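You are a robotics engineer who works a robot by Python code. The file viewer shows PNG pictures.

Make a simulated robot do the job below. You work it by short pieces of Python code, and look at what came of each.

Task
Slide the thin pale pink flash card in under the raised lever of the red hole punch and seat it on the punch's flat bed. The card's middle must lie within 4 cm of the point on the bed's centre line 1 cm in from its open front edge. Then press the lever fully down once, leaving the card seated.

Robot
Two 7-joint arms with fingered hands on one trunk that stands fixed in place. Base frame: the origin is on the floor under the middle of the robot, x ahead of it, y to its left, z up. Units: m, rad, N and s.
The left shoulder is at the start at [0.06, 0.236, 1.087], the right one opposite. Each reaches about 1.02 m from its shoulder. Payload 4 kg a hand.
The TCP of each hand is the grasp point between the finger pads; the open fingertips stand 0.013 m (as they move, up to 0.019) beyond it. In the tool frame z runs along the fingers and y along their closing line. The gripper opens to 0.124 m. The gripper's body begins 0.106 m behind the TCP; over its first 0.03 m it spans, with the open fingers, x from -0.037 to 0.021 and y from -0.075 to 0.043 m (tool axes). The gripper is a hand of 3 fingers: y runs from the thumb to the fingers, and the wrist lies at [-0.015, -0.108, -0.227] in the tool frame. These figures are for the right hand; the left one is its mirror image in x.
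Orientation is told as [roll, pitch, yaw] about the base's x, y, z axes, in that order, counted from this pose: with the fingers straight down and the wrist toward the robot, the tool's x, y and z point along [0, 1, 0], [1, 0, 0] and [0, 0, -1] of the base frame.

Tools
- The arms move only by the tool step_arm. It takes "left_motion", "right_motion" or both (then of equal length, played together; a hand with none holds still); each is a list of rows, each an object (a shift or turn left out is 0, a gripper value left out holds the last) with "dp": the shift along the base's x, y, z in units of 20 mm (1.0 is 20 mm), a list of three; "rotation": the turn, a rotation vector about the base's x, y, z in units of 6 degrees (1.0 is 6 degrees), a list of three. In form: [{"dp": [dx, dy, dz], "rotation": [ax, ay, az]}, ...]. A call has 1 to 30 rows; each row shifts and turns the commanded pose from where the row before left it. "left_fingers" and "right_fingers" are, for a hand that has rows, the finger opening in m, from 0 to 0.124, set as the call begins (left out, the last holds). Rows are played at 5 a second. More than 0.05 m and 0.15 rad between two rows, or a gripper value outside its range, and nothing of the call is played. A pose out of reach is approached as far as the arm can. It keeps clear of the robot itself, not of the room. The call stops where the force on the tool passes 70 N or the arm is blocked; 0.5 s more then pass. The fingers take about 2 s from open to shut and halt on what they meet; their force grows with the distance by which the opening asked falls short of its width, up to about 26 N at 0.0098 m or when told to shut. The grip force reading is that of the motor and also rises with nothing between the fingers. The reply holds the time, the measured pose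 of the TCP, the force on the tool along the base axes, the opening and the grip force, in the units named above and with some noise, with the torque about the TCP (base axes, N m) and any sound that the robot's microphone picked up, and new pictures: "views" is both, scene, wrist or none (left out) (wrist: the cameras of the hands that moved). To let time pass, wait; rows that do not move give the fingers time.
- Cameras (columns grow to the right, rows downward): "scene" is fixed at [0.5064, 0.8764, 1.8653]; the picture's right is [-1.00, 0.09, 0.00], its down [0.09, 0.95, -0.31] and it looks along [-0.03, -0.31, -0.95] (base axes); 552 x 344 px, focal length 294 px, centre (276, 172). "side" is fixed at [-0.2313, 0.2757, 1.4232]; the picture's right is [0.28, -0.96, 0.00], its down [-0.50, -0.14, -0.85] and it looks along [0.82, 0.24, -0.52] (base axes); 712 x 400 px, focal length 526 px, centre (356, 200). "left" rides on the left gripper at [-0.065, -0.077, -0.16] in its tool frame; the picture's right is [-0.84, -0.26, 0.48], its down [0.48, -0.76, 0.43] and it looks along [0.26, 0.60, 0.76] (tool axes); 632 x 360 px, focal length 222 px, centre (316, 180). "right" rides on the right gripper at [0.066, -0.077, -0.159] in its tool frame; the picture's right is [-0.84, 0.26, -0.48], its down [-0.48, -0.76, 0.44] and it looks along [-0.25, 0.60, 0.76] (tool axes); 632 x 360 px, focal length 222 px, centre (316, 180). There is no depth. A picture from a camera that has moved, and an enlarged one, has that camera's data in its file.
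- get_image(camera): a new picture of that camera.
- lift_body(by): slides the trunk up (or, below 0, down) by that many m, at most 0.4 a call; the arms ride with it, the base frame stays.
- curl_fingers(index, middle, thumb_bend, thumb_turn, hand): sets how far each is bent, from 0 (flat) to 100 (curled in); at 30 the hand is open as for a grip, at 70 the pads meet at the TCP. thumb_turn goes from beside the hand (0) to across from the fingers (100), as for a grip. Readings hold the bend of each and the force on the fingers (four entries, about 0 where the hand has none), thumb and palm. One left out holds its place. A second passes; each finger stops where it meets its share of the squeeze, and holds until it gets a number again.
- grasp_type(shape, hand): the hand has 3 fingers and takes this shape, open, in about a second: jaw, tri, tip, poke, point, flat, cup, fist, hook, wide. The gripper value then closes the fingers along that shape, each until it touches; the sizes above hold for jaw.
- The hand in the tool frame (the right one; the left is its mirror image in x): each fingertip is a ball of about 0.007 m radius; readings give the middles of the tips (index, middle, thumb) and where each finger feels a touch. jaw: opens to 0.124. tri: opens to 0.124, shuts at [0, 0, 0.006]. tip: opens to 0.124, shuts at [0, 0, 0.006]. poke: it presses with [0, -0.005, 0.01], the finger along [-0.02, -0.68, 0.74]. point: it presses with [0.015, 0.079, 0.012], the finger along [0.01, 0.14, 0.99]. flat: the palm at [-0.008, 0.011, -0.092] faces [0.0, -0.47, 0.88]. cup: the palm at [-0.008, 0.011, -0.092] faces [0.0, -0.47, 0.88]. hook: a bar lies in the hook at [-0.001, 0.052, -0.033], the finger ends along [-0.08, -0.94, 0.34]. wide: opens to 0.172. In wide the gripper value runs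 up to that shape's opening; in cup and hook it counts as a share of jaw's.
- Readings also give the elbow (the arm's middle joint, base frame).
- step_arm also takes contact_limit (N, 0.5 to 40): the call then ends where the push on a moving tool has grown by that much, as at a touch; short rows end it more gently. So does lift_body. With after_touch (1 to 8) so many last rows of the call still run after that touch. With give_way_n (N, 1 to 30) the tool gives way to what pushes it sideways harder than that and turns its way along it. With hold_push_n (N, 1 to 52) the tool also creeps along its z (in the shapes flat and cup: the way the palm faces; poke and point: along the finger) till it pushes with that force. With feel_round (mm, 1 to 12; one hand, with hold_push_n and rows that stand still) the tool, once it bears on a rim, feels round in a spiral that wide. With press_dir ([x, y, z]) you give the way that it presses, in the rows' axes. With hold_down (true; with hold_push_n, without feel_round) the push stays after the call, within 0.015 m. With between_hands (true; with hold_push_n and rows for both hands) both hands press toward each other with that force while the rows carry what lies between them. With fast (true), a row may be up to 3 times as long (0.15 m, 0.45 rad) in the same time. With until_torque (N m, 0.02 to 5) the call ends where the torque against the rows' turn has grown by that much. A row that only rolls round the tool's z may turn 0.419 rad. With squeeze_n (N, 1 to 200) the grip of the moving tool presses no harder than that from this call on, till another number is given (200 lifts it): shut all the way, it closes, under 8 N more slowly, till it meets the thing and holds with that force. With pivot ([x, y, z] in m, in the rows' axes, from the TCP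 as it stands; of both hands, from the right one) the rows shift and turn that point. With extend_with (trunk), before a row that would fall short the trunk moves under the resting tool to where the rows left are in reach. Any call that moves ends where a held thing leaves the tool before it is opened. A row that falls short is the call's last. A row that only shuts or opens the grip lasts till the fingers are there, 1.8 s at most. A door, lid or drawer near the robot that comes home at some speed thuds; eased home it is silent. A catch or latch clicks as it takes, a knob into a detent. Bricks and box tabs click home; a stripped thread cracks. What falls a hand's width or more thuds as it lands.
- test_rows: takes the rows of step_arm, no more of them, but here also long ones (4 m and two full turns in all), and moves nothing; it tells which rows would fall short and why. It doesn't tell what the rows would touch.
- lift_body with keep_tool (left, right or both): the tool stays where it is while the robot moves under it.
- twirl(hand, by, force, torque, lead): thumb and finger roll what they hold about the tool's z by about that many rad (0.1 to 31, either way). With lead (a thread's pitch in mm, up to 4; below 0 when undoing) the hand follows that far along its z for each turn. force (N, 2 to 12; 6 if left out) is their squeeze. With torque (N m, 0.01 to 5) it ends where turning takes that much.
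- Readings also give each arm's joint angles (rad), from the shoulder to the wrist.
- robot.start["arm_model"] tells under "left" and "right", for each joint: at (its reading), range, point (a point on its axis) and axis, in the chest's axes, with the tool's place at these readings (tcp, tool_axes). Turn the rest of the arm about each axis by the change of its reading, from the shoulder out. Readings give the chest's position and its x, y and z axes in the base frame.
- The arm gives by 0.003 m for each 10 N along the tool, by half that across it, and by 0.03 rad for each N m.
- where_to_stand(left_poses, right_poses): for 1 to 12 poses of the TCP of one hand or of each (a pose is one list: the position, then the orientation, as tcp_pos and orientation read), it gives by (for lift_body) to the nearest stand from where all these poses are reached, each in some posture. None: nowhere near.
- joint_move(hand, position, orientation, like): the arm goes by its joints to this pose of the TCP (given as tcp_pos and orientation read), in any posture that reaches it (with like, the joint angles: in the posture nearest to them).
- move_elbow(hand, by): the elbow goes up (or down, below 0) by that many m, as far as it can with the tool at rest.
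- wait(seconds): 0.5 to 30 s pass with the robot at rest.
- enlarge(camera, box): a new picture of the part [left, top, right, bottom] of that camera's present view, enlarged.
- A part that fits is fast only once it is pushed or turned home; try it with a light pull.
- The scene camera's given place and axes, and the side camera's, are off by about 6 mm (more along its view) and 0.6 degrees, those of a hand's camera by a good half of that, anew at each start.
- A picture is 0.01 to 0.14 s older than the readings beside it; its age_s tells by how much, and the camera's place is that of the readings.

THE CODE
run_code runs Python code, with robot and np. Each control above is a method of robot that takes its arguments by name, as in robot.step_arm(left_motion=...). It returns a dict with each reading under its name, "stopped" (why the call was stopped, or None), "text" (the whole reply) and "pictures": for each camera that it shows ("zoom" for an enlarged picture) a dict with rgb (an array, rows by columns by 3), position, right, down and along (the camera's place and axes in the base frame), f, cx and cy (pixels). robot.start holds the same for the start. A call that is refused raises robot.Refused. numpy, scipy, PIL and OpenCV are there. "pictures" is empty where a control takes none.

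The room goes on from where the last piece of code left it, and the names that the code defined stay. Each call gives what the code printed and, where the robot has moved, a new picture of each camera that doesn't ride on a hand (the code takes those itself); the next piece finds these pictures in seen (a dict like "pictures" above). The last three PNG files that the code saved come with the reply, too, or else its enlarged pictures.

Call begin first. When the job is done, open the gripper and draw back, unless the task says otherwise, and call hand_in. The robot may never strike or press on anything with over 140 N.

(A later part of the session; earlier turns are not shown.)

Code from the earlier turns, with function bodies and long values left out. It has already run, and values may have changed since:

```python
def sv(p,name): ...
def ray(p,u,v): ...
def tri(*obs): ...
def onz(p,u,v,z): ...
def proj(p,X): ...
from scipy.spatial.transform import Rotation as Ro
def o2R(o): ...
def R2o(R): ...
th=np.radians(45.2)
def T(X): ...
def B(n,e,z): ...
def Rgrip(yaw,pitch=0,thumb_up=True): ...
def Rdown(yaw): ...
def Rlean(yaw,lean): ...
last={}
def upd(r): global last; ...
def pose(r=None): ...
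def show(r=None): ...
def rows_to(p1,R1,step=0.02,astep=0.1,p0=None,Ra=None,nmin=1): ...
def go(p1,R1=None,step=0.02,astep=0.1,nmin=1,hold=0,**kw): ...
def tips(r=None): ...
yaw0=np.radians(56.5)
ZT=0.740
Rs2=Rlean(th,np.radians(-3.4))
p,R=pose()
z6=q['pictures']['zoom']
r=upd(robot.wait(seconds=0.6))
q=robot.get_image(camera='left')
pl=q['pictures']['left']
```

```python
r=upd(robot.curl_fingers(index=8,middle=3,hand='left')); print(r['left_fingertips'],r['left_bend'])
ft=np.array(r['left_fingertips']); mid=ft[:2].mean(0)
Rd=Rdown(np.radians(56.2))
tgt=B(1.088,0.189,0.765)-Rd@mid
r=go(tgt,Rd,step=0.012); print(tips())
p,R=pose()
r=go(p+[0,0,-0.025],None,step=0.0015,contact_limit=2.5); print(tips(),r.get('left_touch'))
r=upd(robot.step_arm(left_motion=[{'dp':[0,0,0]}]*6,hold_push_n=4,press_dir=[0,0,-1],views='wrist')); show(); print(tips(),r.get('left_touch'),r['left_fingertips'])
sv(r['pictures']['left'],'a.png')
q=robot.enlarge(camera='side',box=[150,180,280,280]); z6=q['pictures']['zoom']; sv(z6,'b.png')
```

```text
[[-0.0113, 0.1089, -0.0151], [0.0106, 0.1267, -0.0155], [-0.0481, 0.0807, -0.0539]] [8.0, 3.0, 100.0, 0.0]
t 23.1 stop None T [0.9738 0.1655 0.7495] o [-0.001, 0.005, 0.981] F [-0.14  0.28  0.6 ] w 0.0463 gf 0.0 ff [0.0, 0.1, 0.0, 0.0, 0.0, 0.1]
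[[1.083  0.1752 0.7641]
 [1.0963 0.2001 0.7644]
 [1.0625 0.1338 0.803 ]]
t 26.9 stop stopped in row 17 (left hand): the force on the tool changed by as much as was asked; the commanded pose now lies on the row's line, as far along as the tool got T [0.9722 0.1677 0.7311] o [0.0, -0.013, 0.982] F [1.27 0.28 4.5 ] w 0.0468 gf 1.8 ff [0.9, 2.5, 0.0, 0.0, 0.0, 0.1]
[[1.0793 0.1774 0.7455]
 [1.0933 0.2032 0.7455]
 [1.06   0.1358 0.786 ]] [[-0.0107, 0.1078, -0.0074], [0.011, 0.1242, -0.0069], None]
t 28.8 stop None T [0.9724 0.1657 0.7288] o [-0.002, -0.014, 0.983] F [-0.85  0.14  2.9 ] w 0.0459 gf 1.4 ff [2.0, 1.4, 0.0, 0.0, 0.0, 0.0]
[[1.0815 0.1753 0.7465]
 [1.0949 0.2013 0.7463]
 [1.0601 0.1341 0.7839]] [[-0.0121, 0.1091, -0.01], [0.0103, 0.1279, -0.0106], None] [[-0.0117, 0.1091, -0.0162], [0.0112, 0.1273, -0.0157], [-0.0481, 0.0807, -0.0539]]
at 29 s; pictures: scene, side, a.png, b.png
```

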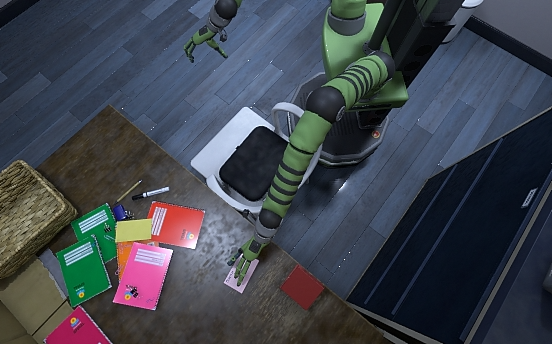

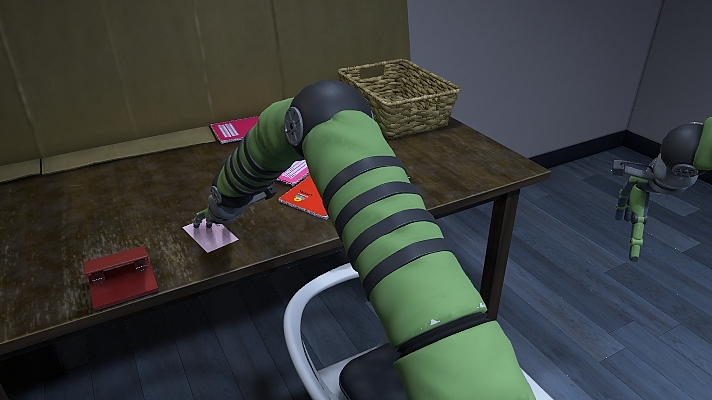

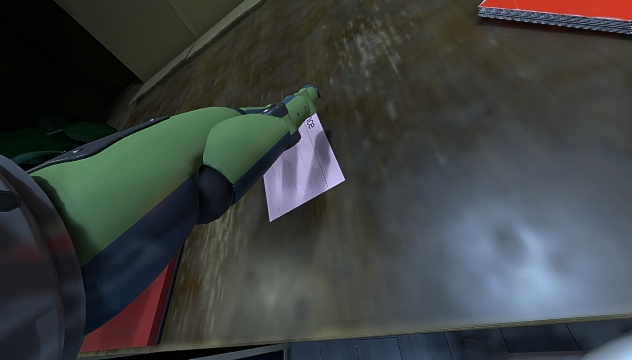

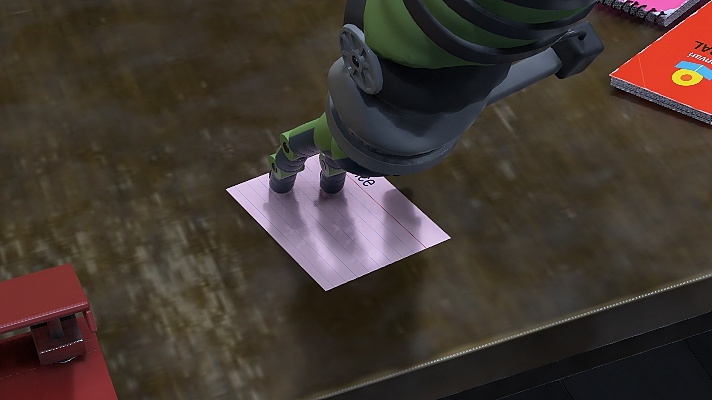

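```python
p,R=pose(); m=p+R@mid
Rd2=Rdown(th)
m2=m+B(-0.05,0.012,0)
tg=m2-Rd2@mid; tg[2]=p[2]
Rn=Ro.from_rotvec([0,0,np.radians(-11)]).as_matrix()@R
r=go(tg,Rn,step=0.004,hold_push_n=4,press_dir=[0,0,-1],views='wrist'); print(tips(),r.get('left_touch'))
pl=r['pictures']['left']; sv(pl,'a.png')
q=robot.enlarge(camera='side',box=[150,190,280,290]); z6=q['pictures']['zoom']; sv(z6,'b.png')
```

```text
t 32.6 stop None T [0.9217 0.1998 0.7286] o [-0.003, -0.021, 0.793] F [-0.85  0.57  5.1 ] w 0.0448 gf 2.4 ff [2.3, 2.7, 0.1, 0.1, 0.0, 0.0]
[[1.0289 0.1872 0.7449]
 [1.0474 0.2076 0.7453]
 [1.0015 0.1522 0.7843]] [[-0.0132, 0.1078, -0.009], [0.0068, 0.1261, -0.0092], None]
at 33 s; pictures: scene, side, a.png, b.png
```

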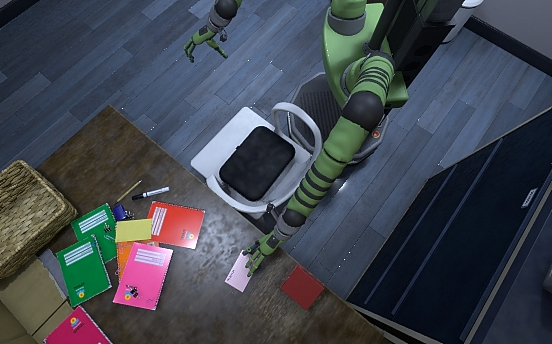

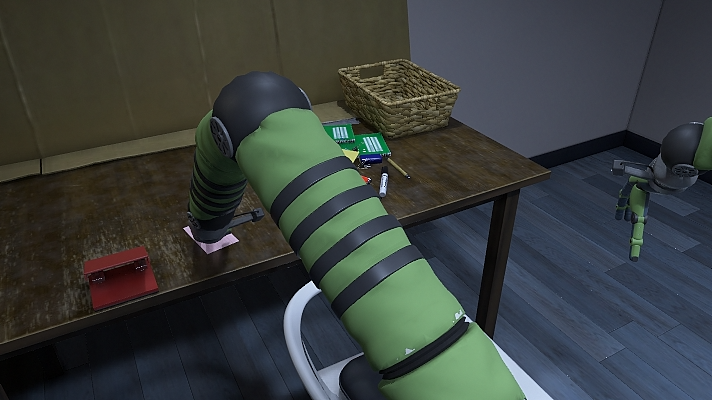

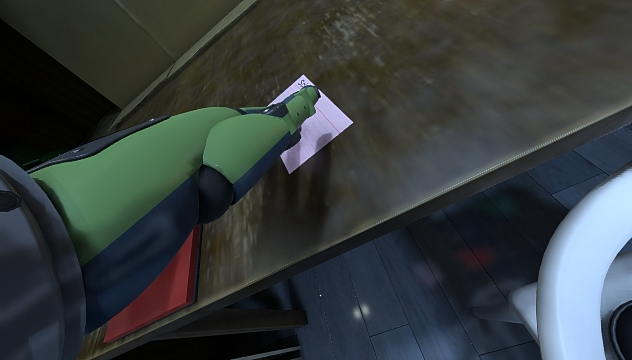

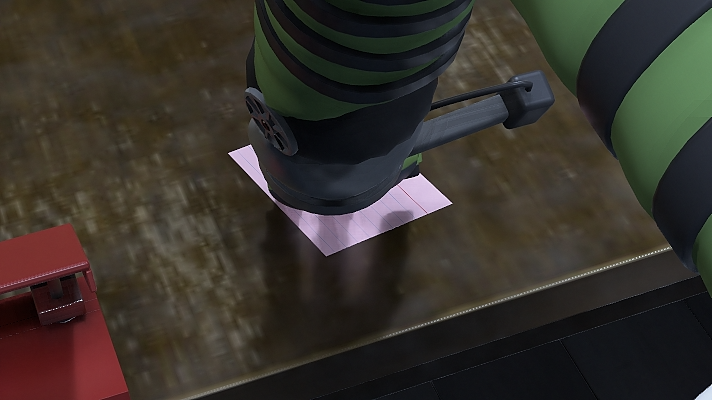

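```python
import cv2
def cardfar(save=None):
    q=robot.enlarge(camera='scene',box=[200,230,310,310]); z=q['pictures']['zoom']
    im=np.asarray(z['rgb']).astype(int)
    m=((im[...,0]>140)&(im[...,2]>160)&(im[...,0]-im[...,1]>12)).astype('uint8')
    m=cv2.morphologyEx(m,cv2.MORPH_OPEN,np.ones((2,2),'uint8'))
    n,l,st,_=cv2.connectedComponentsWithStats(m); k=1+np.argmax(st[1:,4]); v,u=np.nonzero(l==k)
    W=np.array([T(onz(z,a,b,0.725)) for a,b in zip(u[::1],v[::1])]) if False else None
    i=np.argmin(u-0.2*v); j=np.argmax(v+0.2*u)
    if save: sv(z,save)
    return T(onz(z,u[i],v[i],0.725))[:2],T(onz(z,u[j],v[j],0.725))[:2]
print('orig (1.138,0.1417),(1.1228,0.2171); now',cardfar())
# lift off, back to the far half
p,R=pose(); r=go(p+[0,0,0.012],None,step=0.004)
p,R=pose(); r=go(p+B(0.05,-0.008,0),None,step=0.012); print(tips())
p,R=pose(); r=go(p+[0,0,-0.015],None,step=0.001,contact_limit=1.5); print(tips(),r.get('left_touch'))
print(cardfar())
for push in (1.5,):
    r=upd(robot.step_arm(left_motion=[{'dp':[0,0,0]}]*6,hold_push_n=push,press_dir=[0,0,-1])); show()
    for k in range(2):
        rows=[{'dp':list(map(float,B(-0.002,0,0)/0.02))}]*5+[{'dp':[0,0,0]}]*3
        r=upd(robot.step_arm(left_motion=rows,hold_push_n=push,press_dir=[0,0,-1])); show(); print('mean',T(r['left_mean force']),tips()[:2],r.get('left_touch'),'card',cardfar('a.png'))
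```

```text
orig (1.138,0.1417),(1.1228,0.2171); now (array([1.1302, 0.1441]), array([1.1159, 0.2171]))
t 33.9 stop None T [0.9191 0.1993 0.7375] o [0.001, 0.0, 0.788] F [ 0.28  0.42 -0.3 ] w 0.0457 gf 0.1 ff [0.0, 0.1, 0.1, 0.0, 0.0, 0.0]
t 35.5 stop None T [0.9703 0.1916 0.7407] o [0.001, 0.001, 0.79] F [ 0.21 -0.07 -0.1 ] w 0.0453 gf 0.0 ff [0.0, 0.1, 0.1, 0.0, 0.0, 0.1]
[[1.0791 0.18   0.7553]
 [1.0984 0.2031 0.7555]
 [1.0511 0.1435 0.7945]]
t 38.3 stop stopped in row 11 (left hand): the force on the tool changed by as much as was asked; the commanded pose now lies on the row's line, as far along as the tool got T [0.9703 0.1939 0.7312] o [0.0, -0.01, 0.791] F [-1.34 -0.07  1.8 ] w 0.0461 gf 1.0 ff [0.2, 1.2, 0.0, 0.1, 0.0, 0.0]
[[1.078  0.1846 0.748 ]
 [1.0973 0.2041 0.7461]
 [1.0505 0.146  0.7859]] [None, [0.0104, 0.126, -0.008], None]
(array([1.1302, 0.1441]), array([1.1159, 0.2171]))
t 40.1 stop None T [0.9696 0.1915 0.7303] o [-0.004, -0.005, 0.79] F [ 1.2  -0.07  1.9 ] w 0.0461 gf 0.5 ff [0.5, 1.2, 0.0, 0.0, 0.1, 0.1]
t 42.4 stop None T [0.9594 0.1928 0.7302] o [-0.004, -0.005, 0.792] F [ 0.64 -0.36  1.7 ] w 0.0462 gf 1.0 ff [0.0, 1.4, 0.1, 0.0, 0.0, 0.1]
mean [0.0716 0.2543 1.06  ] [[1.069  0.182  0.7458]
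 [1.0865 0.2039 0.7445]] [None, [0.0101, 0.1275, -0.008], None] card (array([1.1285, 0.1437]), array([1.1153, 0.2165]))
t 44.6 stop None T [0.9508 0.1926 0.7308] o [-0.003, -0.006, 0.788] F [-0.22 -0.92  2.4 ] w 0.046 gf 1.1 ff [0.0, 2.2, 0.0, 0.1, 0.0, 0.0]
mean [ 0.261  -0.1777  1.54  ] [[1.0604 0.1819 0.7474]
 [1.0787 0.2038 0.7444]] [None, [0.011, 0.1286, -0.0086], None] card (array([1.1291, 0.1442]), array([1.1153, 0.2165]))
at 45 s; pictures: scene, side, a.png
```

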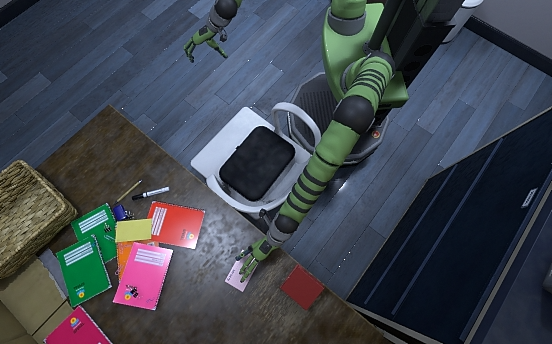

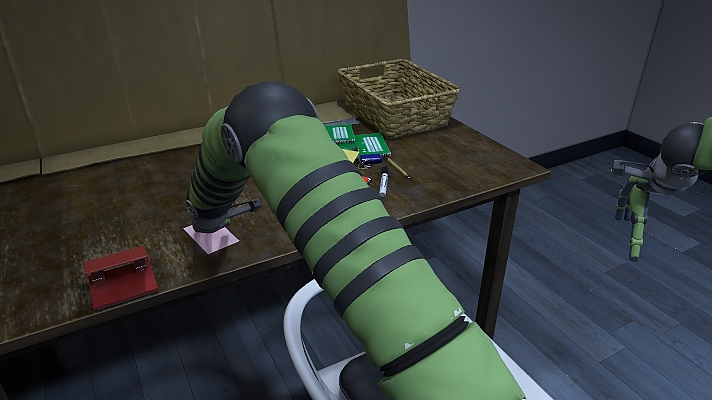

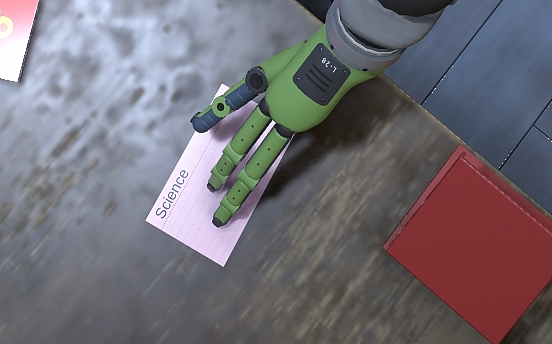

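```python
for push in (9,):
    r=upd(robot.step_arm(left_motion=[{'dp':[0,0,0]}]*8,hold_push_n=push,press_dir=[0,0,-1])); show(); print(r['left_fingertips'])
    for k in range(2):
        rows=[{'dp':list(map(float,B(-0.002,0,0)/0.02))}]*5+[{'dp':[0,0,0]}]*3
        r=upd(robot.step_arm(left_motion=rows,hold_push_n=push,press_dir=[0,0,-1])); show(); print('mean',T(r['left_mean force']),tips()[:2],r.get('left_touch'),r['left_fingertips'],'card',cardfar('a.png'))
q=robot.enlarge(camera='left',box=[250,60,370,180]); sv(q['pictures']['zoom'],'b.png')
```

```text
t 46.9 stop None T [0.9532 0.1925 0.728 ] o [-0.005, -0.036, 0.791] F [-1.91 -0.91  8.6 ] w 0.047 gf 4.6 ff [7.3, 2.1, 0.1, 0.0, 0.1, 0.0]
[[-0.011, 0.1086, -0.0127], [0.0104, 0.1262, -0.0143], [-0.0481, 0.0807, -0.0539]]
t 49.1 stop None T [0.9449 0.1936 0.7269] o [-0.001, -0.045, 0.789] F [ 2.76  1.48 11.6 ] w 0.0458 gf 6.1 ff [7.3, 3.8, 0.0, 0.0, 0.0, 0.0]
mean [ 1.8785 -0.6854  8.83  ] [[1.0515 0.1818 0.7444]
 [1.069  0.2028 0.7461]] [[-0.0122, 0.1067, -0.0082], [0.0098, 0.1251, -0.0077], None] [[-0.0119, 0.1073, -0.0127], [0.0091, 0.1249, -0.0136], [-0.0481, 0.0807, -0.0539]] card (array([1.128 , 0.1443]), array([1.1142, 0.2167]))
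t 51.4 stop None T [0.9347 0.1925 0.7251] o [-0.002, -0.048, 0.786] F [-0.21 -0.35 11.4 ] w 0.0471 gf 6.0 ff [7.8, 3.6, 0.0, 0.0, 0.1, 0.1]
mean [ 1.0166 -0.4702  9.41  ] [[1.043  0.1815 0.7441]
 [1.0595 0.2034 0.7449]] [[-0.0097, 0.1087, -0.0103], [0.0112, 0.1261, -0.0083], None] [[-0.0108, 0.1091, -0.0138], [0.0112, 0.1256, -0.0138], [-0.0481, 0.0807, -0.0539]] card (array([1.128 , 0.1443]), array([1.1142, 0.2167]))
at 51 s; pictures: scene, side, a.png, b.png
```

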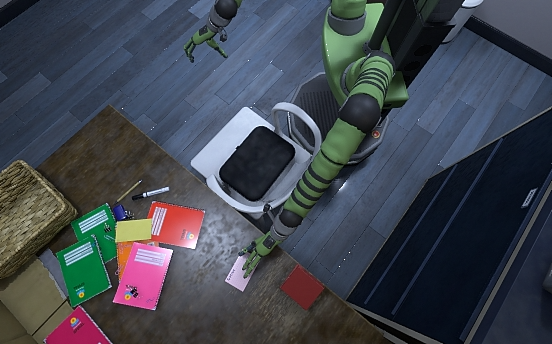

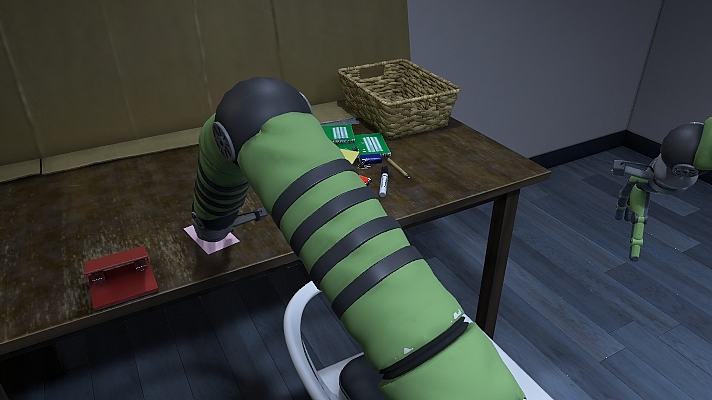

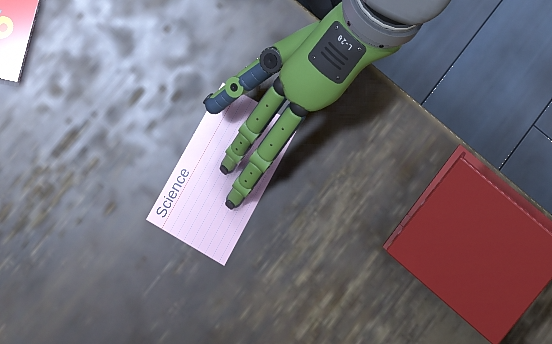

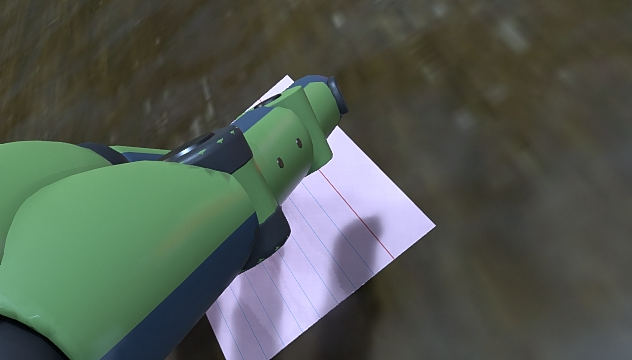

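```python
p,R=pose(); r=go(p+[0,0,0.05],None,step=0.01)
r=upd(robot.curl_fingers(index=30,middle=30,hand='left')); print(r['left_fingertips'],r['left_bend'])
mid=np.array(r['left_fingertips'])[:2].mean(0)
Rp=Rlean(np.radians(50),np.radians(25))
tg=B(1.130,0.188,0.775)-Rp@mid
print(robot.test_rows(left_motion=rows_to(tg-[0,0,0.035],Rp))['text'])
```

```text
t 53.1 stop None T [0.9293 0.1933 0.7689] o [-0.006, 0.0, 0.789] F [ 1.06 -0.5  -0.3 ] w 0.0463 gf 0.1 ff [0.0, 0.0, 0.0, 0.0, 0.0, 0.0]
[[-0.0082, 0.07, 0.0049], [0.0095, 0.0874, 0.0071], [-0.0481, 0.0807, -0.0539]] [30.0, 22.0, 100.0, 0.0]
every row is in reach
left fingertips at the last pose, as now bent (base frame): [[0.665, 0.922, 0.736], [0.663, 0.946, 0.742], [0.686, 0.884, 0.794]]
at 55 s; pictures: scene, side
```

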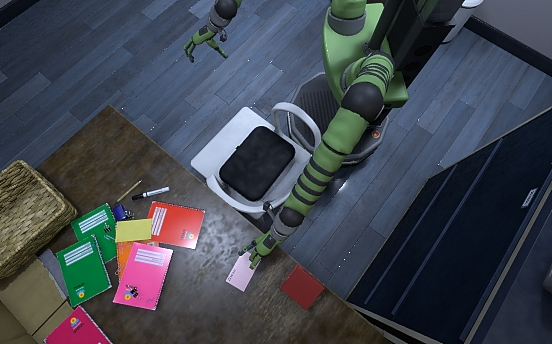

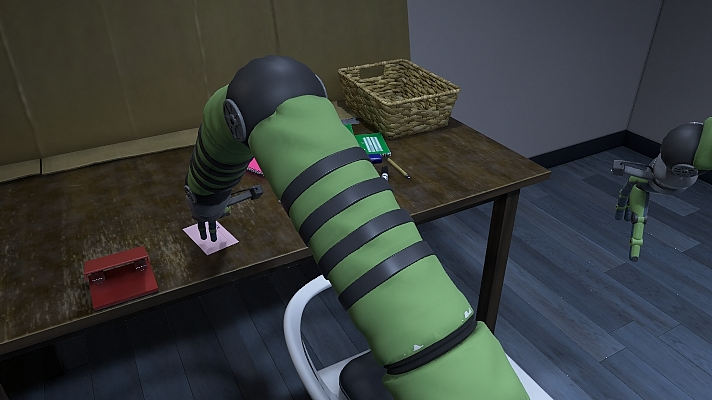

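```python
r=upd(robot.wait(seconds=0.6)); print(r['left_fingertips'],r['left_bend'])
mid=np.array(r['left_fingertips'])[:2].mean(0)
tg=B(1.132,0.190,0.775)-Rp@mid
r=go(tg,Rp,step=0.012); print(tips())
r=go(tg-[0,0,0.02],Rp,step=0.005); print(tips())
p,R=pose(); r=go(p+[0,0,-0.015],None,step=0.001,contact_limit=2.5); print(tips(),r.get('left_touch'),r['left_fingertips'])
r=upd(robot.step_arm(left_motion=[{'dp':[0,0,0]}]*8,hold_push_n=7,press_dir=[0,0,-1],views='wrist')); show(); print(tips(),r.get('left_touch'),r['left_fingertips'])
print(cardfar('a.png')); sv(r['pictures']['left'],'b.png')
q=robot.enlarge(camera='side',box=[155,190,245,260]); sv(q['pictures']['zoom'],'c.png')
```

```text
[[-0.0082, 0.07, 0.0049], [0.0091, 0.0751, 0.0058], [-0.0481, 0.0807, -0.0539]] [30.0, 27.0, 100.0, 0.0]
t 58.2 stop None T [1.0661 0.1832 0.7455] o [0.006, -0.435, 0.869] F [-0.35  0.64 -1.1 ] w 0.0575 gf 0.0 ff [0.0, 0.1, 0.0, 0.0, 0.0, 0.0]
[[1.1321 0.1803 0.7705]
 [1.1298 0.1974 0.7703]
 [1.1204 0.139  0.8281]]
t 59.4 stop None T [1.0631 0.1835 0.7335] o [-0.001, -0.441, 0.874] F [-0.35  0.5  -0.2 ] w 0.0575 gf 0.1 ff [0.1, 0.1, 0.0, 0.0, 0.0, 0.1]
[[1.129  0.1809 0.759 ]
 [1.1267 0.198  0.7586]
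 [1.117  0.1399 0.8167]]
t 63.2 stop stopped in row 16 (left hand): the force on the tool changed by as much as was asked; the commanded pose now lies on the row's line, as far along as the tool got T [1.0644 0.184  0.7217] o [-0.003, -0.446, 0.872] F [ 0.85 -0.14  2.9 ] w 0.0579 gf 1.2 ff [0.5, 1.7, 0.0, 0.0, 0.1, 0.0]
[[1.1301 0.1812 0.7475]
 [1.1262 0.1986 0.7468]
 [1.1177 0.1403 0.8053]] [[-0.0078, 0.0663, 0.0111], [0.0099, 0.0692, 0.012], None] [[-0.0082, 0.07, 0.0049], [0.0095, 0.0675, 0.0044], [-0.0481, 0.0807, -0.0539]]
t 65.5 stop None T [1.0638 0.184  0.7197] o [0.001, -0.451, 0.873] F [-0.35  0.07  6.3 ] w 0.0571 gf 3.5 ff [1.3, 4.4, 0.0, 0.1, 0.0, 0.0]
[[1.1294 0.1813 0.7458]
 [1.1254 0.1988 0.7452]
 [1.1168 0.1402 0.8033]] [[-0.008, 0.0665, 0.0098], [0.0095, 0.0688, 0.011], None] [[-0.0082, 0.07, 0.0049], [0.0095, 0.0675, 0.0044], [-0.0481, 0.0807, -0.0539]]
(array([ 1.1047, -0.0562]), array([ 1.1041, -0.0555]))
at 65 s; pictures: scene, side, a.png, b.png, c.png
```

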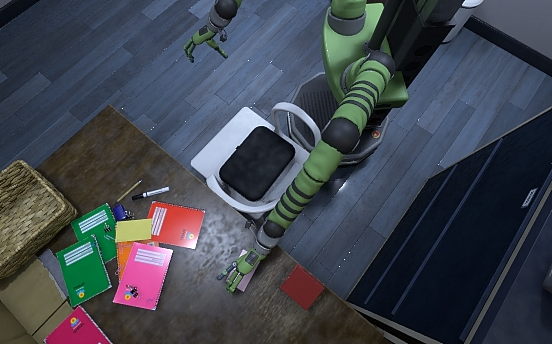

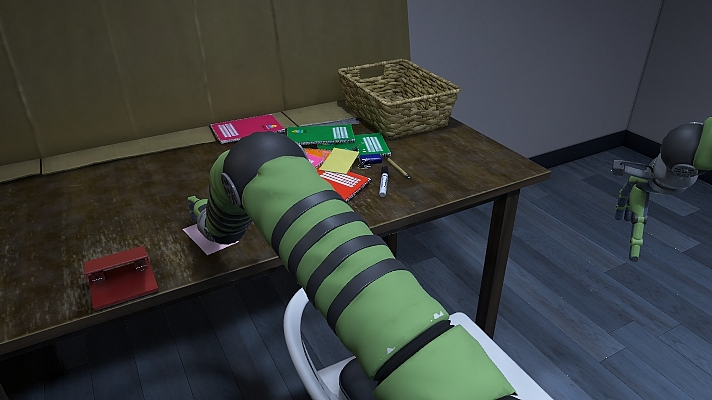

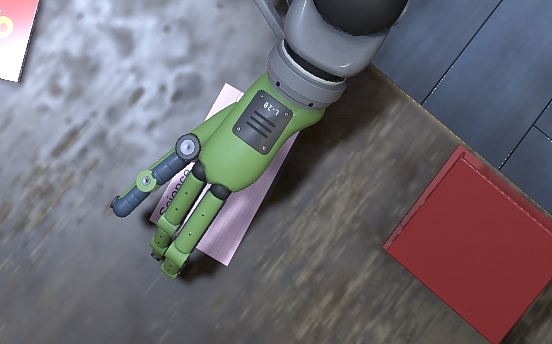

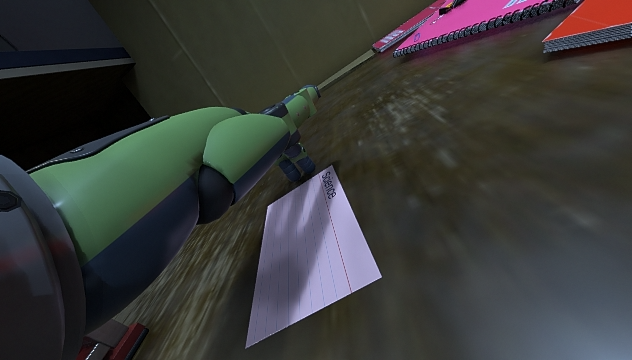

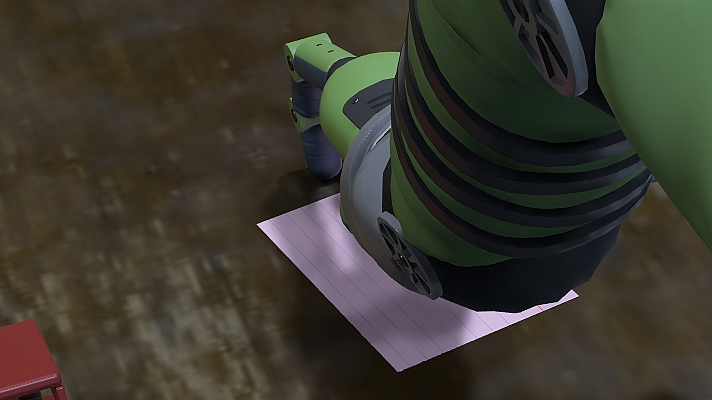

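```python
pl=r['pictures']['left']
print('card',[T(onz(pl,u,v,ZT)) for u,v in [(332,165),(381.5,277),(246,349),(267.5,207)]])
rows=[{'dp':list(map(float,B(-0.003,0,0)/0.02))}]*10+[{'dp':[0,0,0]}]*3
r=upd(robot.step_arm(left_motion=rows,hold_push_n=7,press_dir=[0,0,-1],views='wrist')); show(); print('mean',T(r['left_mean force']),tips()[:2],r.get('left_touch'),r['left_fingertips'])
pl=r['pictures']['left']; sv(pl,'a.png')
q=robot.enlarge(camera='left',box=[260,130,380,230]); sv(q['pictures']['zoom'],'b.png')
```

```text
card [array([1.1252, 0.16  , 0.74  ]), array([0.9951, 0.1355, 0.74  ]), array([0.9798, 0.2128, 0.74  ]), array([1.1092, 0.2382, 0.74  ])]
t 68.7 stop None T [1.0339 0.1846 0.7173] o [0.001, -0.448, 0.875] F [0.85 1.69 3.5 ] w 0.0521 gf 2.7 ff [0.1, 4.0, 0.0, 0.0, 0.1, 0.0]
mean [ 1.0718 -0.8664  7.3   ] [[1.1012 0.1773 0.7473]
 [1.0982 0.1931 0.7464]] [None, [0.0028, 0.0734, 0.0101], None] [[-0.0131, 0.0729, 0.0017], [0.0029, 0.071, 0.0018], [-0.0481, 0.0807, -0.0539]]
at 69 s; pictures: scene, side, a.png, b.png
```

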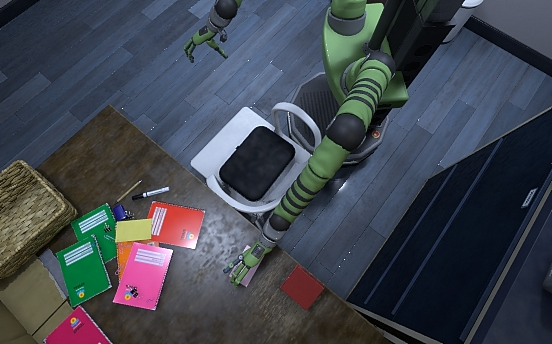

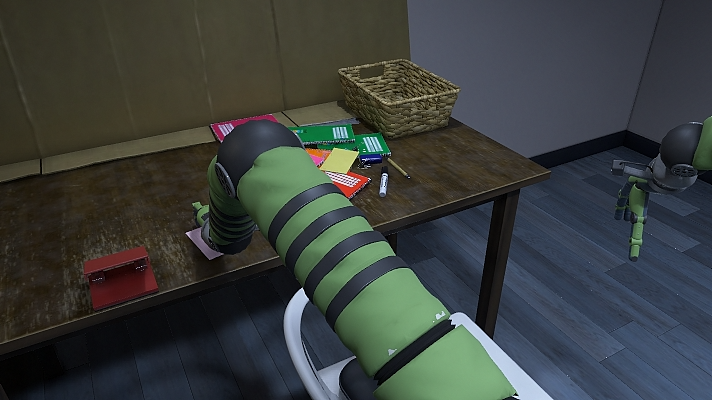

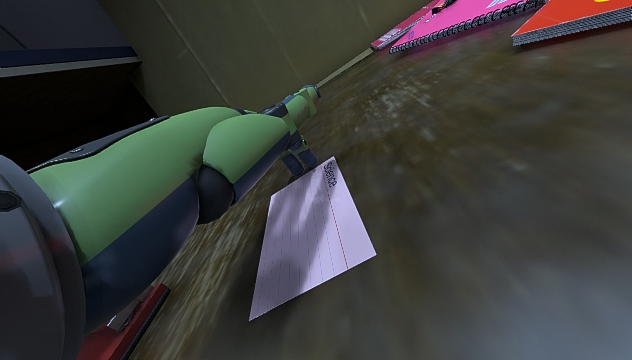

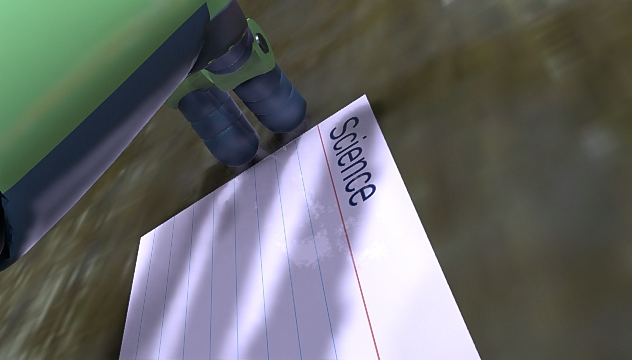

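```python
def cardpose(pl,z=0.7395,dbg=False):
    im=np.asarray(pl['rgb']).astype(int)
    m=((im[...,2]>85)&(im[...,0]-im[...,1]>7)&(im[...,2]-im[...,1]>12)&(im[...,0]<im[...,2]+15)&(im[...,1]>0.62*im[...,0])).astype('uint8')
    m=cv2.morphologyEx(m,cv2.MORPH_CLOSE,np.ones((3,3),'uint8'))
    n,l,st,_=cv2.connectedComponentsWithStats(m); k=1+np.argmax(st[1:,4])
    c=max(cv2.findContours((l==k).astype('uint8'),cv2.RETR_EXTERNAL,cv2.CHAIN_APPROX_NONE)[0],key=len)[:,0]
    W=np.array([T(onz(pl,a+0.5,b+0.5,z))[:2] for a,b in c],dtype='float32')
    (cx,cy),(w,h),a=cv2.minAreaRect(W*1000)
    if w<h: w,h,a=h,w,a+90
    a=(a+90)%180-90
    return np.array([cx/1000,cy/1000]),round(w,1),round(h,1),round(a,1)
print(cardpose(pl))
for k in range(2):
    rows=[{'dp':list(map(float,B(-0.003,0.0003,0)/0.02))}]*10
    r=upd(robot.step_arm(left_motion=rows,hold_push_n=6,press_dir=[0,0,-1],views='wrist')); show(); print(tips()[:2],r['left_fingertips'])
    pl=r['pictures']['left']; print(cardpose(pl))
sv(pl,'a.png')
```

```text
(array([1.037 , 0.1614]), 131.7, 8.3, 10.9)
t 71.4 stop None T [1.0061 0.1863 0.7205] o [0.004, -0.448, 0.872] F [-0.5 -1.2  6.4] w 0.0578 gf 2.6 ff [1.7, 3.8, 0.1, 0.1, 0.1, 0.0]
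[[1.0732 0.1854 0.7469]
 [1.0688 0.1982 0.7482]] [[-0.0065, 0.0717, 0.0051], [0.0066, 0.0692, 0.0026], [-0.0481, 0.0807, -0.0539]]
(array([1.0088, 0.1619]), 132.6, 3.7, 8.0)
t 74.0 stop None T [0.9741 0.1882 0.7209] o [0.001, -0.454, 0.868] F [-0.43 -1.13  5.3 ] w 0.0574 gf 3.0 ff [0.4, 5.3, 0.0, 0.0, 0.0, 0.0]
[[1.0391 0.186  0.7466]
 [1.0391 0.2043 0.746 ]] [[-0.0073, 0.0693, 0.0052], [0.011, 0.0704, 0.0064], [-0.0481, 0.0807, -0.0539]]
(array([0.9622, 0.1544]), 94.8, 2.6, 10.4)
at 74 s; pictures: scene, side, a.png
```

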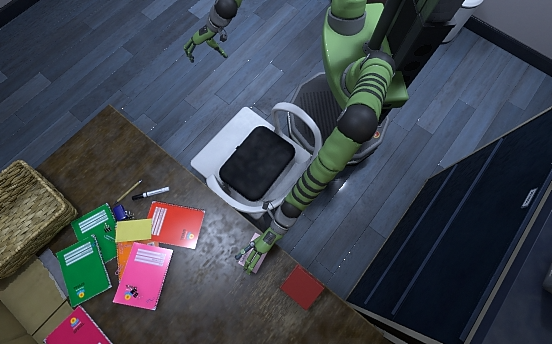

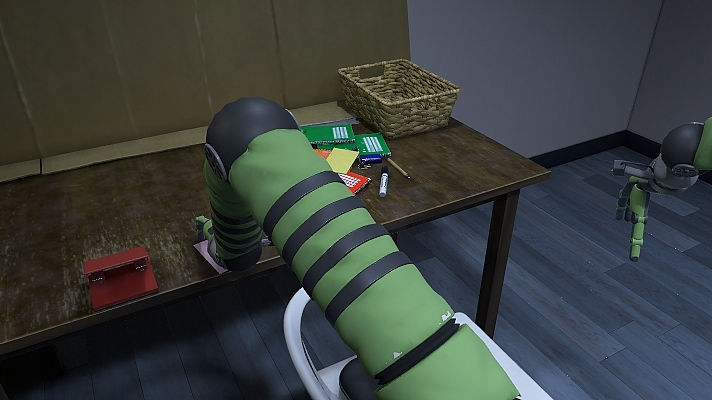

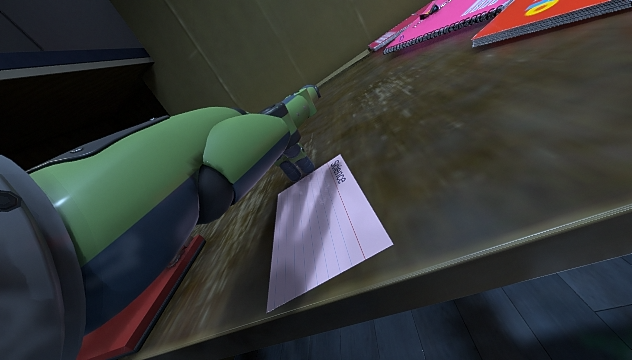

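```python
print('card',[T(onz(pl,u,v,0.7395)) for u,v in [(339,154),(393,245),(267,312),(278,195)]])
print('edge',[T(onz(pl,u,v,0.7395)) for u,v in [(200,341),(400,279),(630,207)]])
im=pl['rgb']
for u,v in [(350,220),(300,230),(290,280),(330,180),(420,200),(500,150),(300,165),(250,280)]: print((u,v),im[v,u])
q=robot.enlarge(camera='left',box=[260,130,380,230]); sv(q['pictures']['zoom'],'b.png')
```

```text
card [array([1.0489, 0.1551, 0.7395]), array([0.9182, 0.1304, 0.7395]), array([0.9049, 0.207 , 0.7395]), array([1.0316, 0.2308, 0.7395])]
edge [array([0.9002, 0.259 , 0.7395]), array([0.9004, 0.1319, 0.7395]), array([0.9006, 0.0566, 0.7395])]
(350, 220) [200 186 230]
(300, 230) [150 144 182]
(290, 280) [81 76 98]
(330, 180) [100  96 122]
(420, 200) [60 60 48]
(500, 150) [58 57 44]
(300, 165) [24 28 44]
(250, 280) [31 32 30]
at 74 s; pictures: b.png
```

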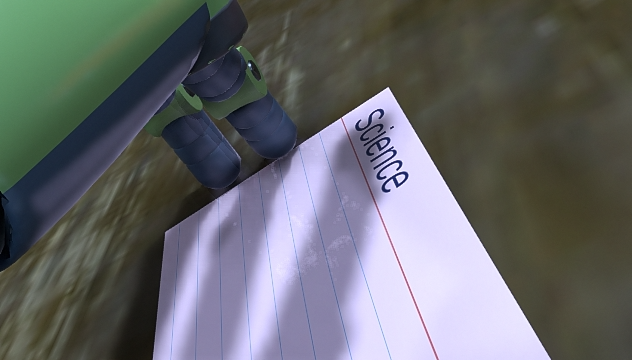

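```python
def cardpose(pl,z=0.7395,dbg=False):
    im=np.asarray(pl['rgb']).astype(int)
    m=((im[...,2]>70)&(im[...,0]-im[...,1]>0)&(im[...,2]-im[...,1]>12)&(im[...,0]<im[...,2])&(im[...,1]>0.62*im[...,0])).astype('uint8')
    m=cv2.morphologyEx(m,cv2.MORPH_CLOSE,np.ones((3,3),'uint8')); m=cv2.morphologyEx(m,cv2.MORPH_OPEN,np.ones((3,3),'uint8'))
    n,l,st,_=cv2.connectedComponentsWithStats(m); k=1+np.argmax(st[1:,4])
    c=max(cv2.findContours((l==k).astype('uint8'),cv2.RETR_EXTERNAL,cv2.CHAIN_APPROX_NONE)[0],key=len)[:,0]
    W=np.array([T(onz(pl,a+0.5,b+0.5,z))[:2] for a,b in c],dtype='float32')
    (cx,cy),(w,h),a=cv2.minAreaRect(W*1000)
    if w<h: w,h,a=h,w,a+90
    a=(a+90)%180-90
    return np.array([cx/1000,cy/1000]),round(w,1),round(h,1),round(a,1)
print(cardpose(pl))
p,R=pose(); piv=R@np.array(last['left_fingertips'])[:2].mean(0)
rows=[{'dp':list(map(float,B(-0.0025,0,0)/0.02)),'rotation':[0,0,-1.0/6]}]*10
r=upd(robot.step_arm(left_motion=rows,pivot=list(map(float,piv)),hold_push_n=6,press_dir=[0,0,-1],views='wrist')); show(); print(tips()[:2],r['left_fingertips'])
pl=r['pictures']['left']; print(cardpose(pl)); sv(pl,'a.png')
```

```text
(array([0.9757, 0.1804]), 131.7, 78.8, 10.4)
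t 76.8 stop None T [0.9498 0.203  0.7203] o [0.004, -0.452, 0.697] F [1.63 1.2  5.4 ] w 0.0573 gf 2.7 ff [0.8, 4.6, 0.0, 0.0, 0.0, 0.1]
[[1.0131 0.19   0.7456]
 [1.0158 0.2085 0.7466]] [[-0.0072, 0.0688, 0.0053], [0.0115, 0.0701, 0.0049], [-0.0481, 0.0807, -0.0539]]
(array([0.951 , 0.1787]), 133.0, 79.9, 11.3)
at 77 s; pictures: scene, side, a.png
```

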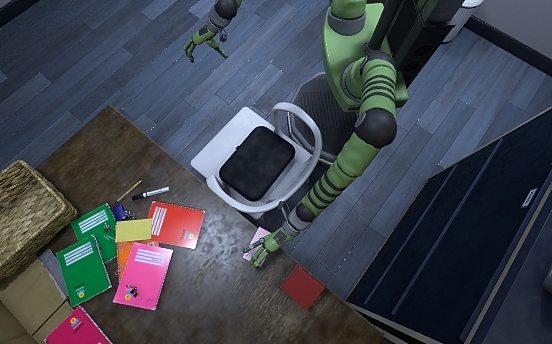

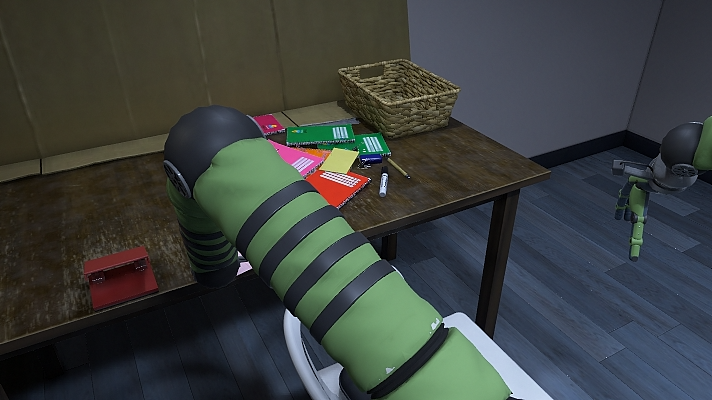

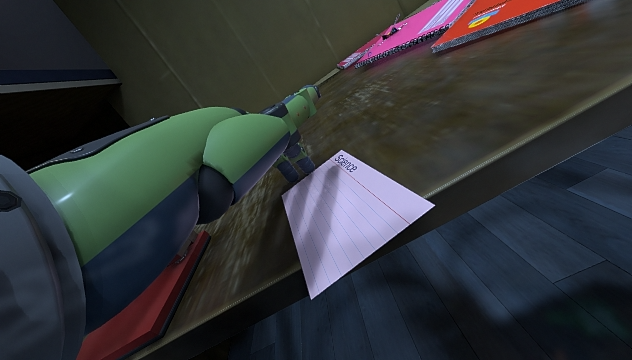

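```python
def mv(d,step=0.004,**kw):
    d=np.array(d,float); n=int(max(1,np.ceil(np.linalg.norm(d)/step)))
    r=upd(robot.step_arm(left_motion=[{'dp':list(map(float,d/n/0.02))}]*n,**kw)); show(); return r
mv(B(0.006,0,0)); mv([0,0,0.012])
mid=np.array(last['left_fingertips'])[:2].mean(0)
Rp=Rlean(np.radians(45),np.radians(25))
r=go(B(1.028,0.176,0.755)-Rp@mid,Rp,step=0.006,views='wrist'); print(tips()[:2]); print(cardpose(r['pictures']['left']))
r=mv([0,0,-0.015],step=0.001,contact_limit=2.5)
r=upd(robot.step_arm(left_motion=[{'dp':[0,0,0]}]*6,hold_push_n=6,press_dir=[0,0,-1])); show(); print(tips()[:2])
r=mv(B(-0.028,0,0),step=0.0025,hold_push_n=6,press_dir=[0,0,-1],views='wrist'); print(tips()[:2])
pl=r['pictures']['left']; print(cardpose(pl)); sv(pl,'a.png')
```

```text
t 78.1 stop None T [0.955  0.2038 0.718 ] o [0.003, -0.447, 0.699] F [0.   1.13 4.3 ] w 0.0548 gf 2.0 ff [0.9, 3.2, 0.1, 0.0, 0.0, 0.0]
t 79.3 stop None T [0.9534 0.2008 0.7286] o [0.0, -0.436, 0.7] F [ 0.29  0.85 -0.2 ] w 0.0573 gf 0.1 ff [0.0, 0.0, 0.0, 0.0, 0.1, 0.0]
t 80.9 stop None T [0.9639 0.1753 0.7312] o [0.0, -0.434, 0.786] F [0.21 0.07 0.6 ] w 0.0573 gf 0.2 ff [0.1, 0.1, 0.0, 0.1, 0.0, 0.0]
[[1.0288 0.167  0.755 ]
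 [1.0286 0.185  0.7551]]
(array([0.949 , 0.1787]), 133.1, 79.5, 10.9)
t 83.9 stop stopped in row 12 (left hand): the force on the tool changed by as much as was asked; the commanded pose now lies on the row's line, as far along as the tool got T [0.9648 0.1765 0.7223] o [-0.002, -0.443, 0.787] F [ 0.78 -0.78  2.  ] w 0.0573 gf 1.0 ff [0.0, 1.7, 0.0, 0.0, 0.1, 0.0]
t 85.7 stop None T [0.9645 0.1758 0.7211] o [-0.001, -0.461, 0.789] F [-2.19  1.78  7.9 ] w 0.0582 gf 3.5 ff [0.0, 7.9, 0.0, 0.0, 0.0, 0.1]
[[1.0286 0.1683 0.7475]
 [1.0306 0.1838 0.7459]]
t 88.8 stop None T [0.9369 0.1747 0.7195] o [-0.004, -0.449, 0.786] F [ 0.71 -0.57  5.5 ] w 0.057 gf 3.2 ff [1.5, 4.1, 0.0, 0.0, 0.0, 0.1]
[[1.0023 0.1658 0.7444]
 [1.0018 0.1852 0.7457]]
(array([0.9354, 0.1802]), 133.1, 80.1, 9.0)
at 89 s; pictures: scene, side, a.png
```

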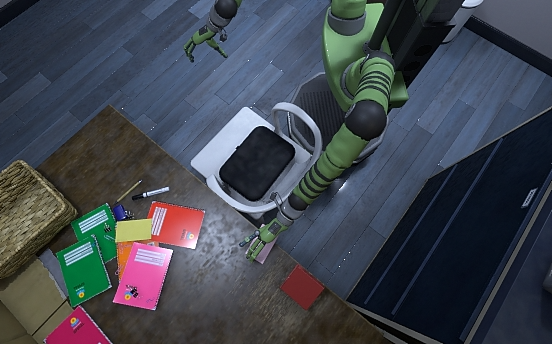

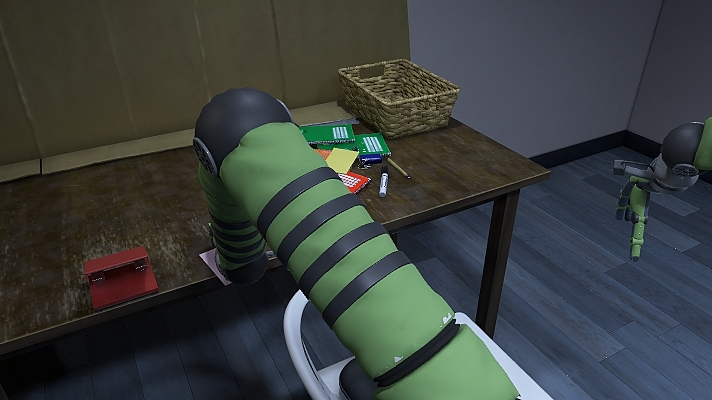

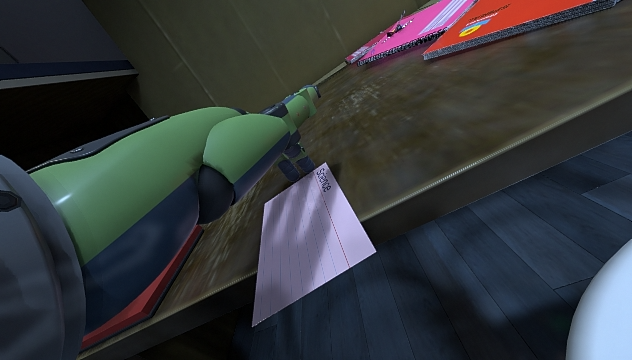

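```python
r=mv(B(-0.017,0,0),step=0.002,hold_push_n=6,press_dir=[0,0,-1],views='wrist'); print(tips()[:2])
pl=r['pictures']['left']; print(cardpose(pl))
mv(B(0.008,0,0),step=0.002,hold_push_n=3,press_dir=[0,0,-1]); mv([0,0,0.02],step=0.004)
r=mv([0,0,0.08],step=0.015,views='wrist'); pl=r['pictures']['left']; print(cardpose(pl)); sv(pl,'a.png'); plA=pl
```

```text
t 91.3 stop None T [0.9203 0.1736 0.7211] o [-0.001, -0.454, 0.781] F [-1.21 -2.47  7.7 ] w 0.0574 gf 3.7 ff [0.5, 6.9, 0.1, 0.0, 0.1, 0.0]
[[0.9829 0.1652 0.7468]
 [0.9859 0.1877 0.7463]]
(array([0.9196, 0.1824]), 134.7, 80.7, 7.0)
t 92.8 stop None T [0.9273 0.175  0.7211] o [-0.002, -0.453, 0.789] F [0.57 1.55 4.5 ] w 0.0575 gf 2.3 ff [1.4, 3.5, 0.0, 0.0, 0.1, 0.0]
t 94.3 stop None T [0.9286 0.1754 0.7385] o [0.001, -0.434, 0.789] F [-0.29 -0.85  0.4 ] w 0.0575 gf 0.0 ff [0.0, 0.1, 0.0, 0.0, 0.0, 0.1]
t 96.0 stop None T [0.9279 0.1741 0.8188] o [0.001, -0.434, 0.789] F [-0.99  0.57  0.  ] w 0.0575 gf 0.1 ff [0.0, 0.0, 0.1, 0.1, 0.1, 0.0]
(array([0.9131, 0.1808]), 130.0, 78.3, 6.8)
at 96 s; pictures: scene, side, a.png
```

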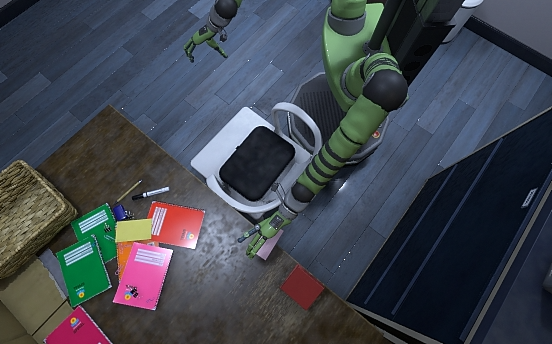

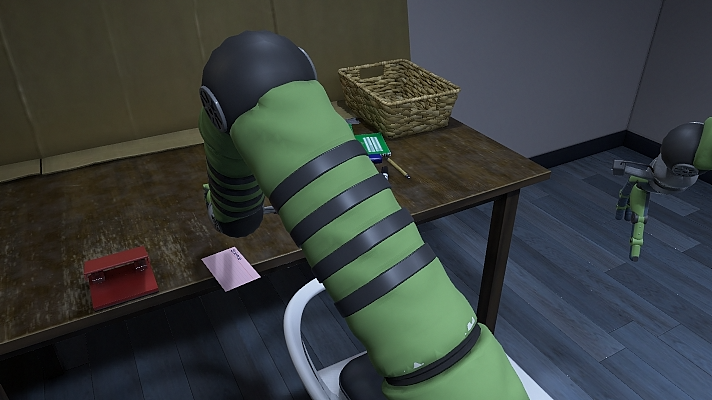

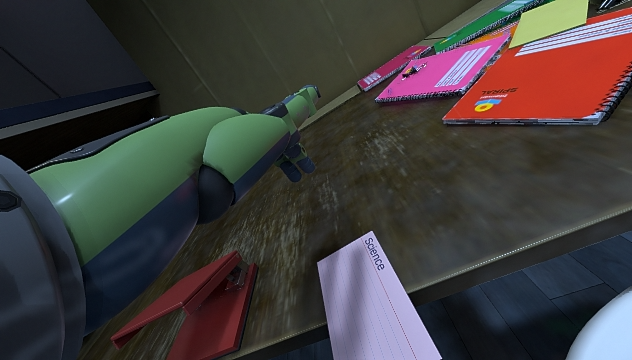

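```python
upd(robot.lift_body(by=0.1)); show()
r=go(B(0.80,0.25,0.98),None,step=0.02)
r=upd(robot.grasp_type(shape='jaw',hand='left')); show(); print(r['left_joint angles'],r['left_elbow'])
p,R=pose(); Rg=Rgrip(th)
rv=Ro.from_matrix(Rg@R.T).as_rotvec(); ang=np.linalg.norm(rv); ax=rv/ang; print(ang,T(ax))
opts={}
for nm,v in (('a',rv),('b',-ax*(2*np.pi-ang))):
    n=24; rows=[{'dp':list(map(float,B(0,0,-0.04)/n/0.02)),'rotation':list(map(float,v/n/np.radians(6)))}]*n
    rows2=rows+[{'dp':list(map(float,B(0.0,-0.07,-0.2)/0.02))},{'dp':list(map(float,B(0.07,0,0)/0.02))},{'dp':list(map(float,B(-0.07,0.2,0.02)/0.02))},{'dp':list(map(float,B(0.07,0,0)/0.02))}]
    opts[nm]=rows; print(nm,T(v),robot.test_rows(left_motion=rows2)['text'])
q=robot.get_image(camera='left'); plB=q['pictures']['left']; sv(plB,'a.png')
```

```text
t 97.9 stop None T [0.9288 0.1743 0.9178] o [0.001, -0.434, 0.789] F [0.14 0.28 0.  ] w 0.0575 gf 0.0 ff [0.0, 0.0, 0.1, 0.0, 0.1, 0.0]
t 100.3 stop None T [0.8002 0.2512 0.9812] o [0.0, -0.434, 0.785] F [0.   0.14 0.3 ] w 0.0575 gf 0.1 ff [0.1, 0.0, 0.1, 0.0, 0.0, 0.1]
t 101.2 stop None T [0.8002 0.2512 0.981 ] o [0.0, -0.434, 0.785] F [-0.35  1.34  0.  ] w 0.109 gf 0.1 ff [0.1, 0.0, 0.0, 0.0, 0.1, 0.0]
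[1.072, 0.091, -0.021, 2.187, -0.442, -0.517, 0.093] [0.0958, 0.4321, 1.4371]
3.1394993687046133 [ 0.8428 -0.0016 -0.5383]
a [ 2.6459 -0.0051 -1.6899] every row is in reach
left fingertips at the last pose, as now bent (base frame): [[0.34, 0.894, 0.691], [0.352, 0.882, 0.691], [0.34, 0.892, 0.826]]
b [-2.6494  0.0052  1.6922] every row is in reach
left fingertips at the last pose, as now bent (base frame): [[0.34, 0.894, 0.691], [0.352, 0.882, 0.691], [0.34, 0.892, 0.826]]
at 101 s; pictures: scene, side, a.png
```

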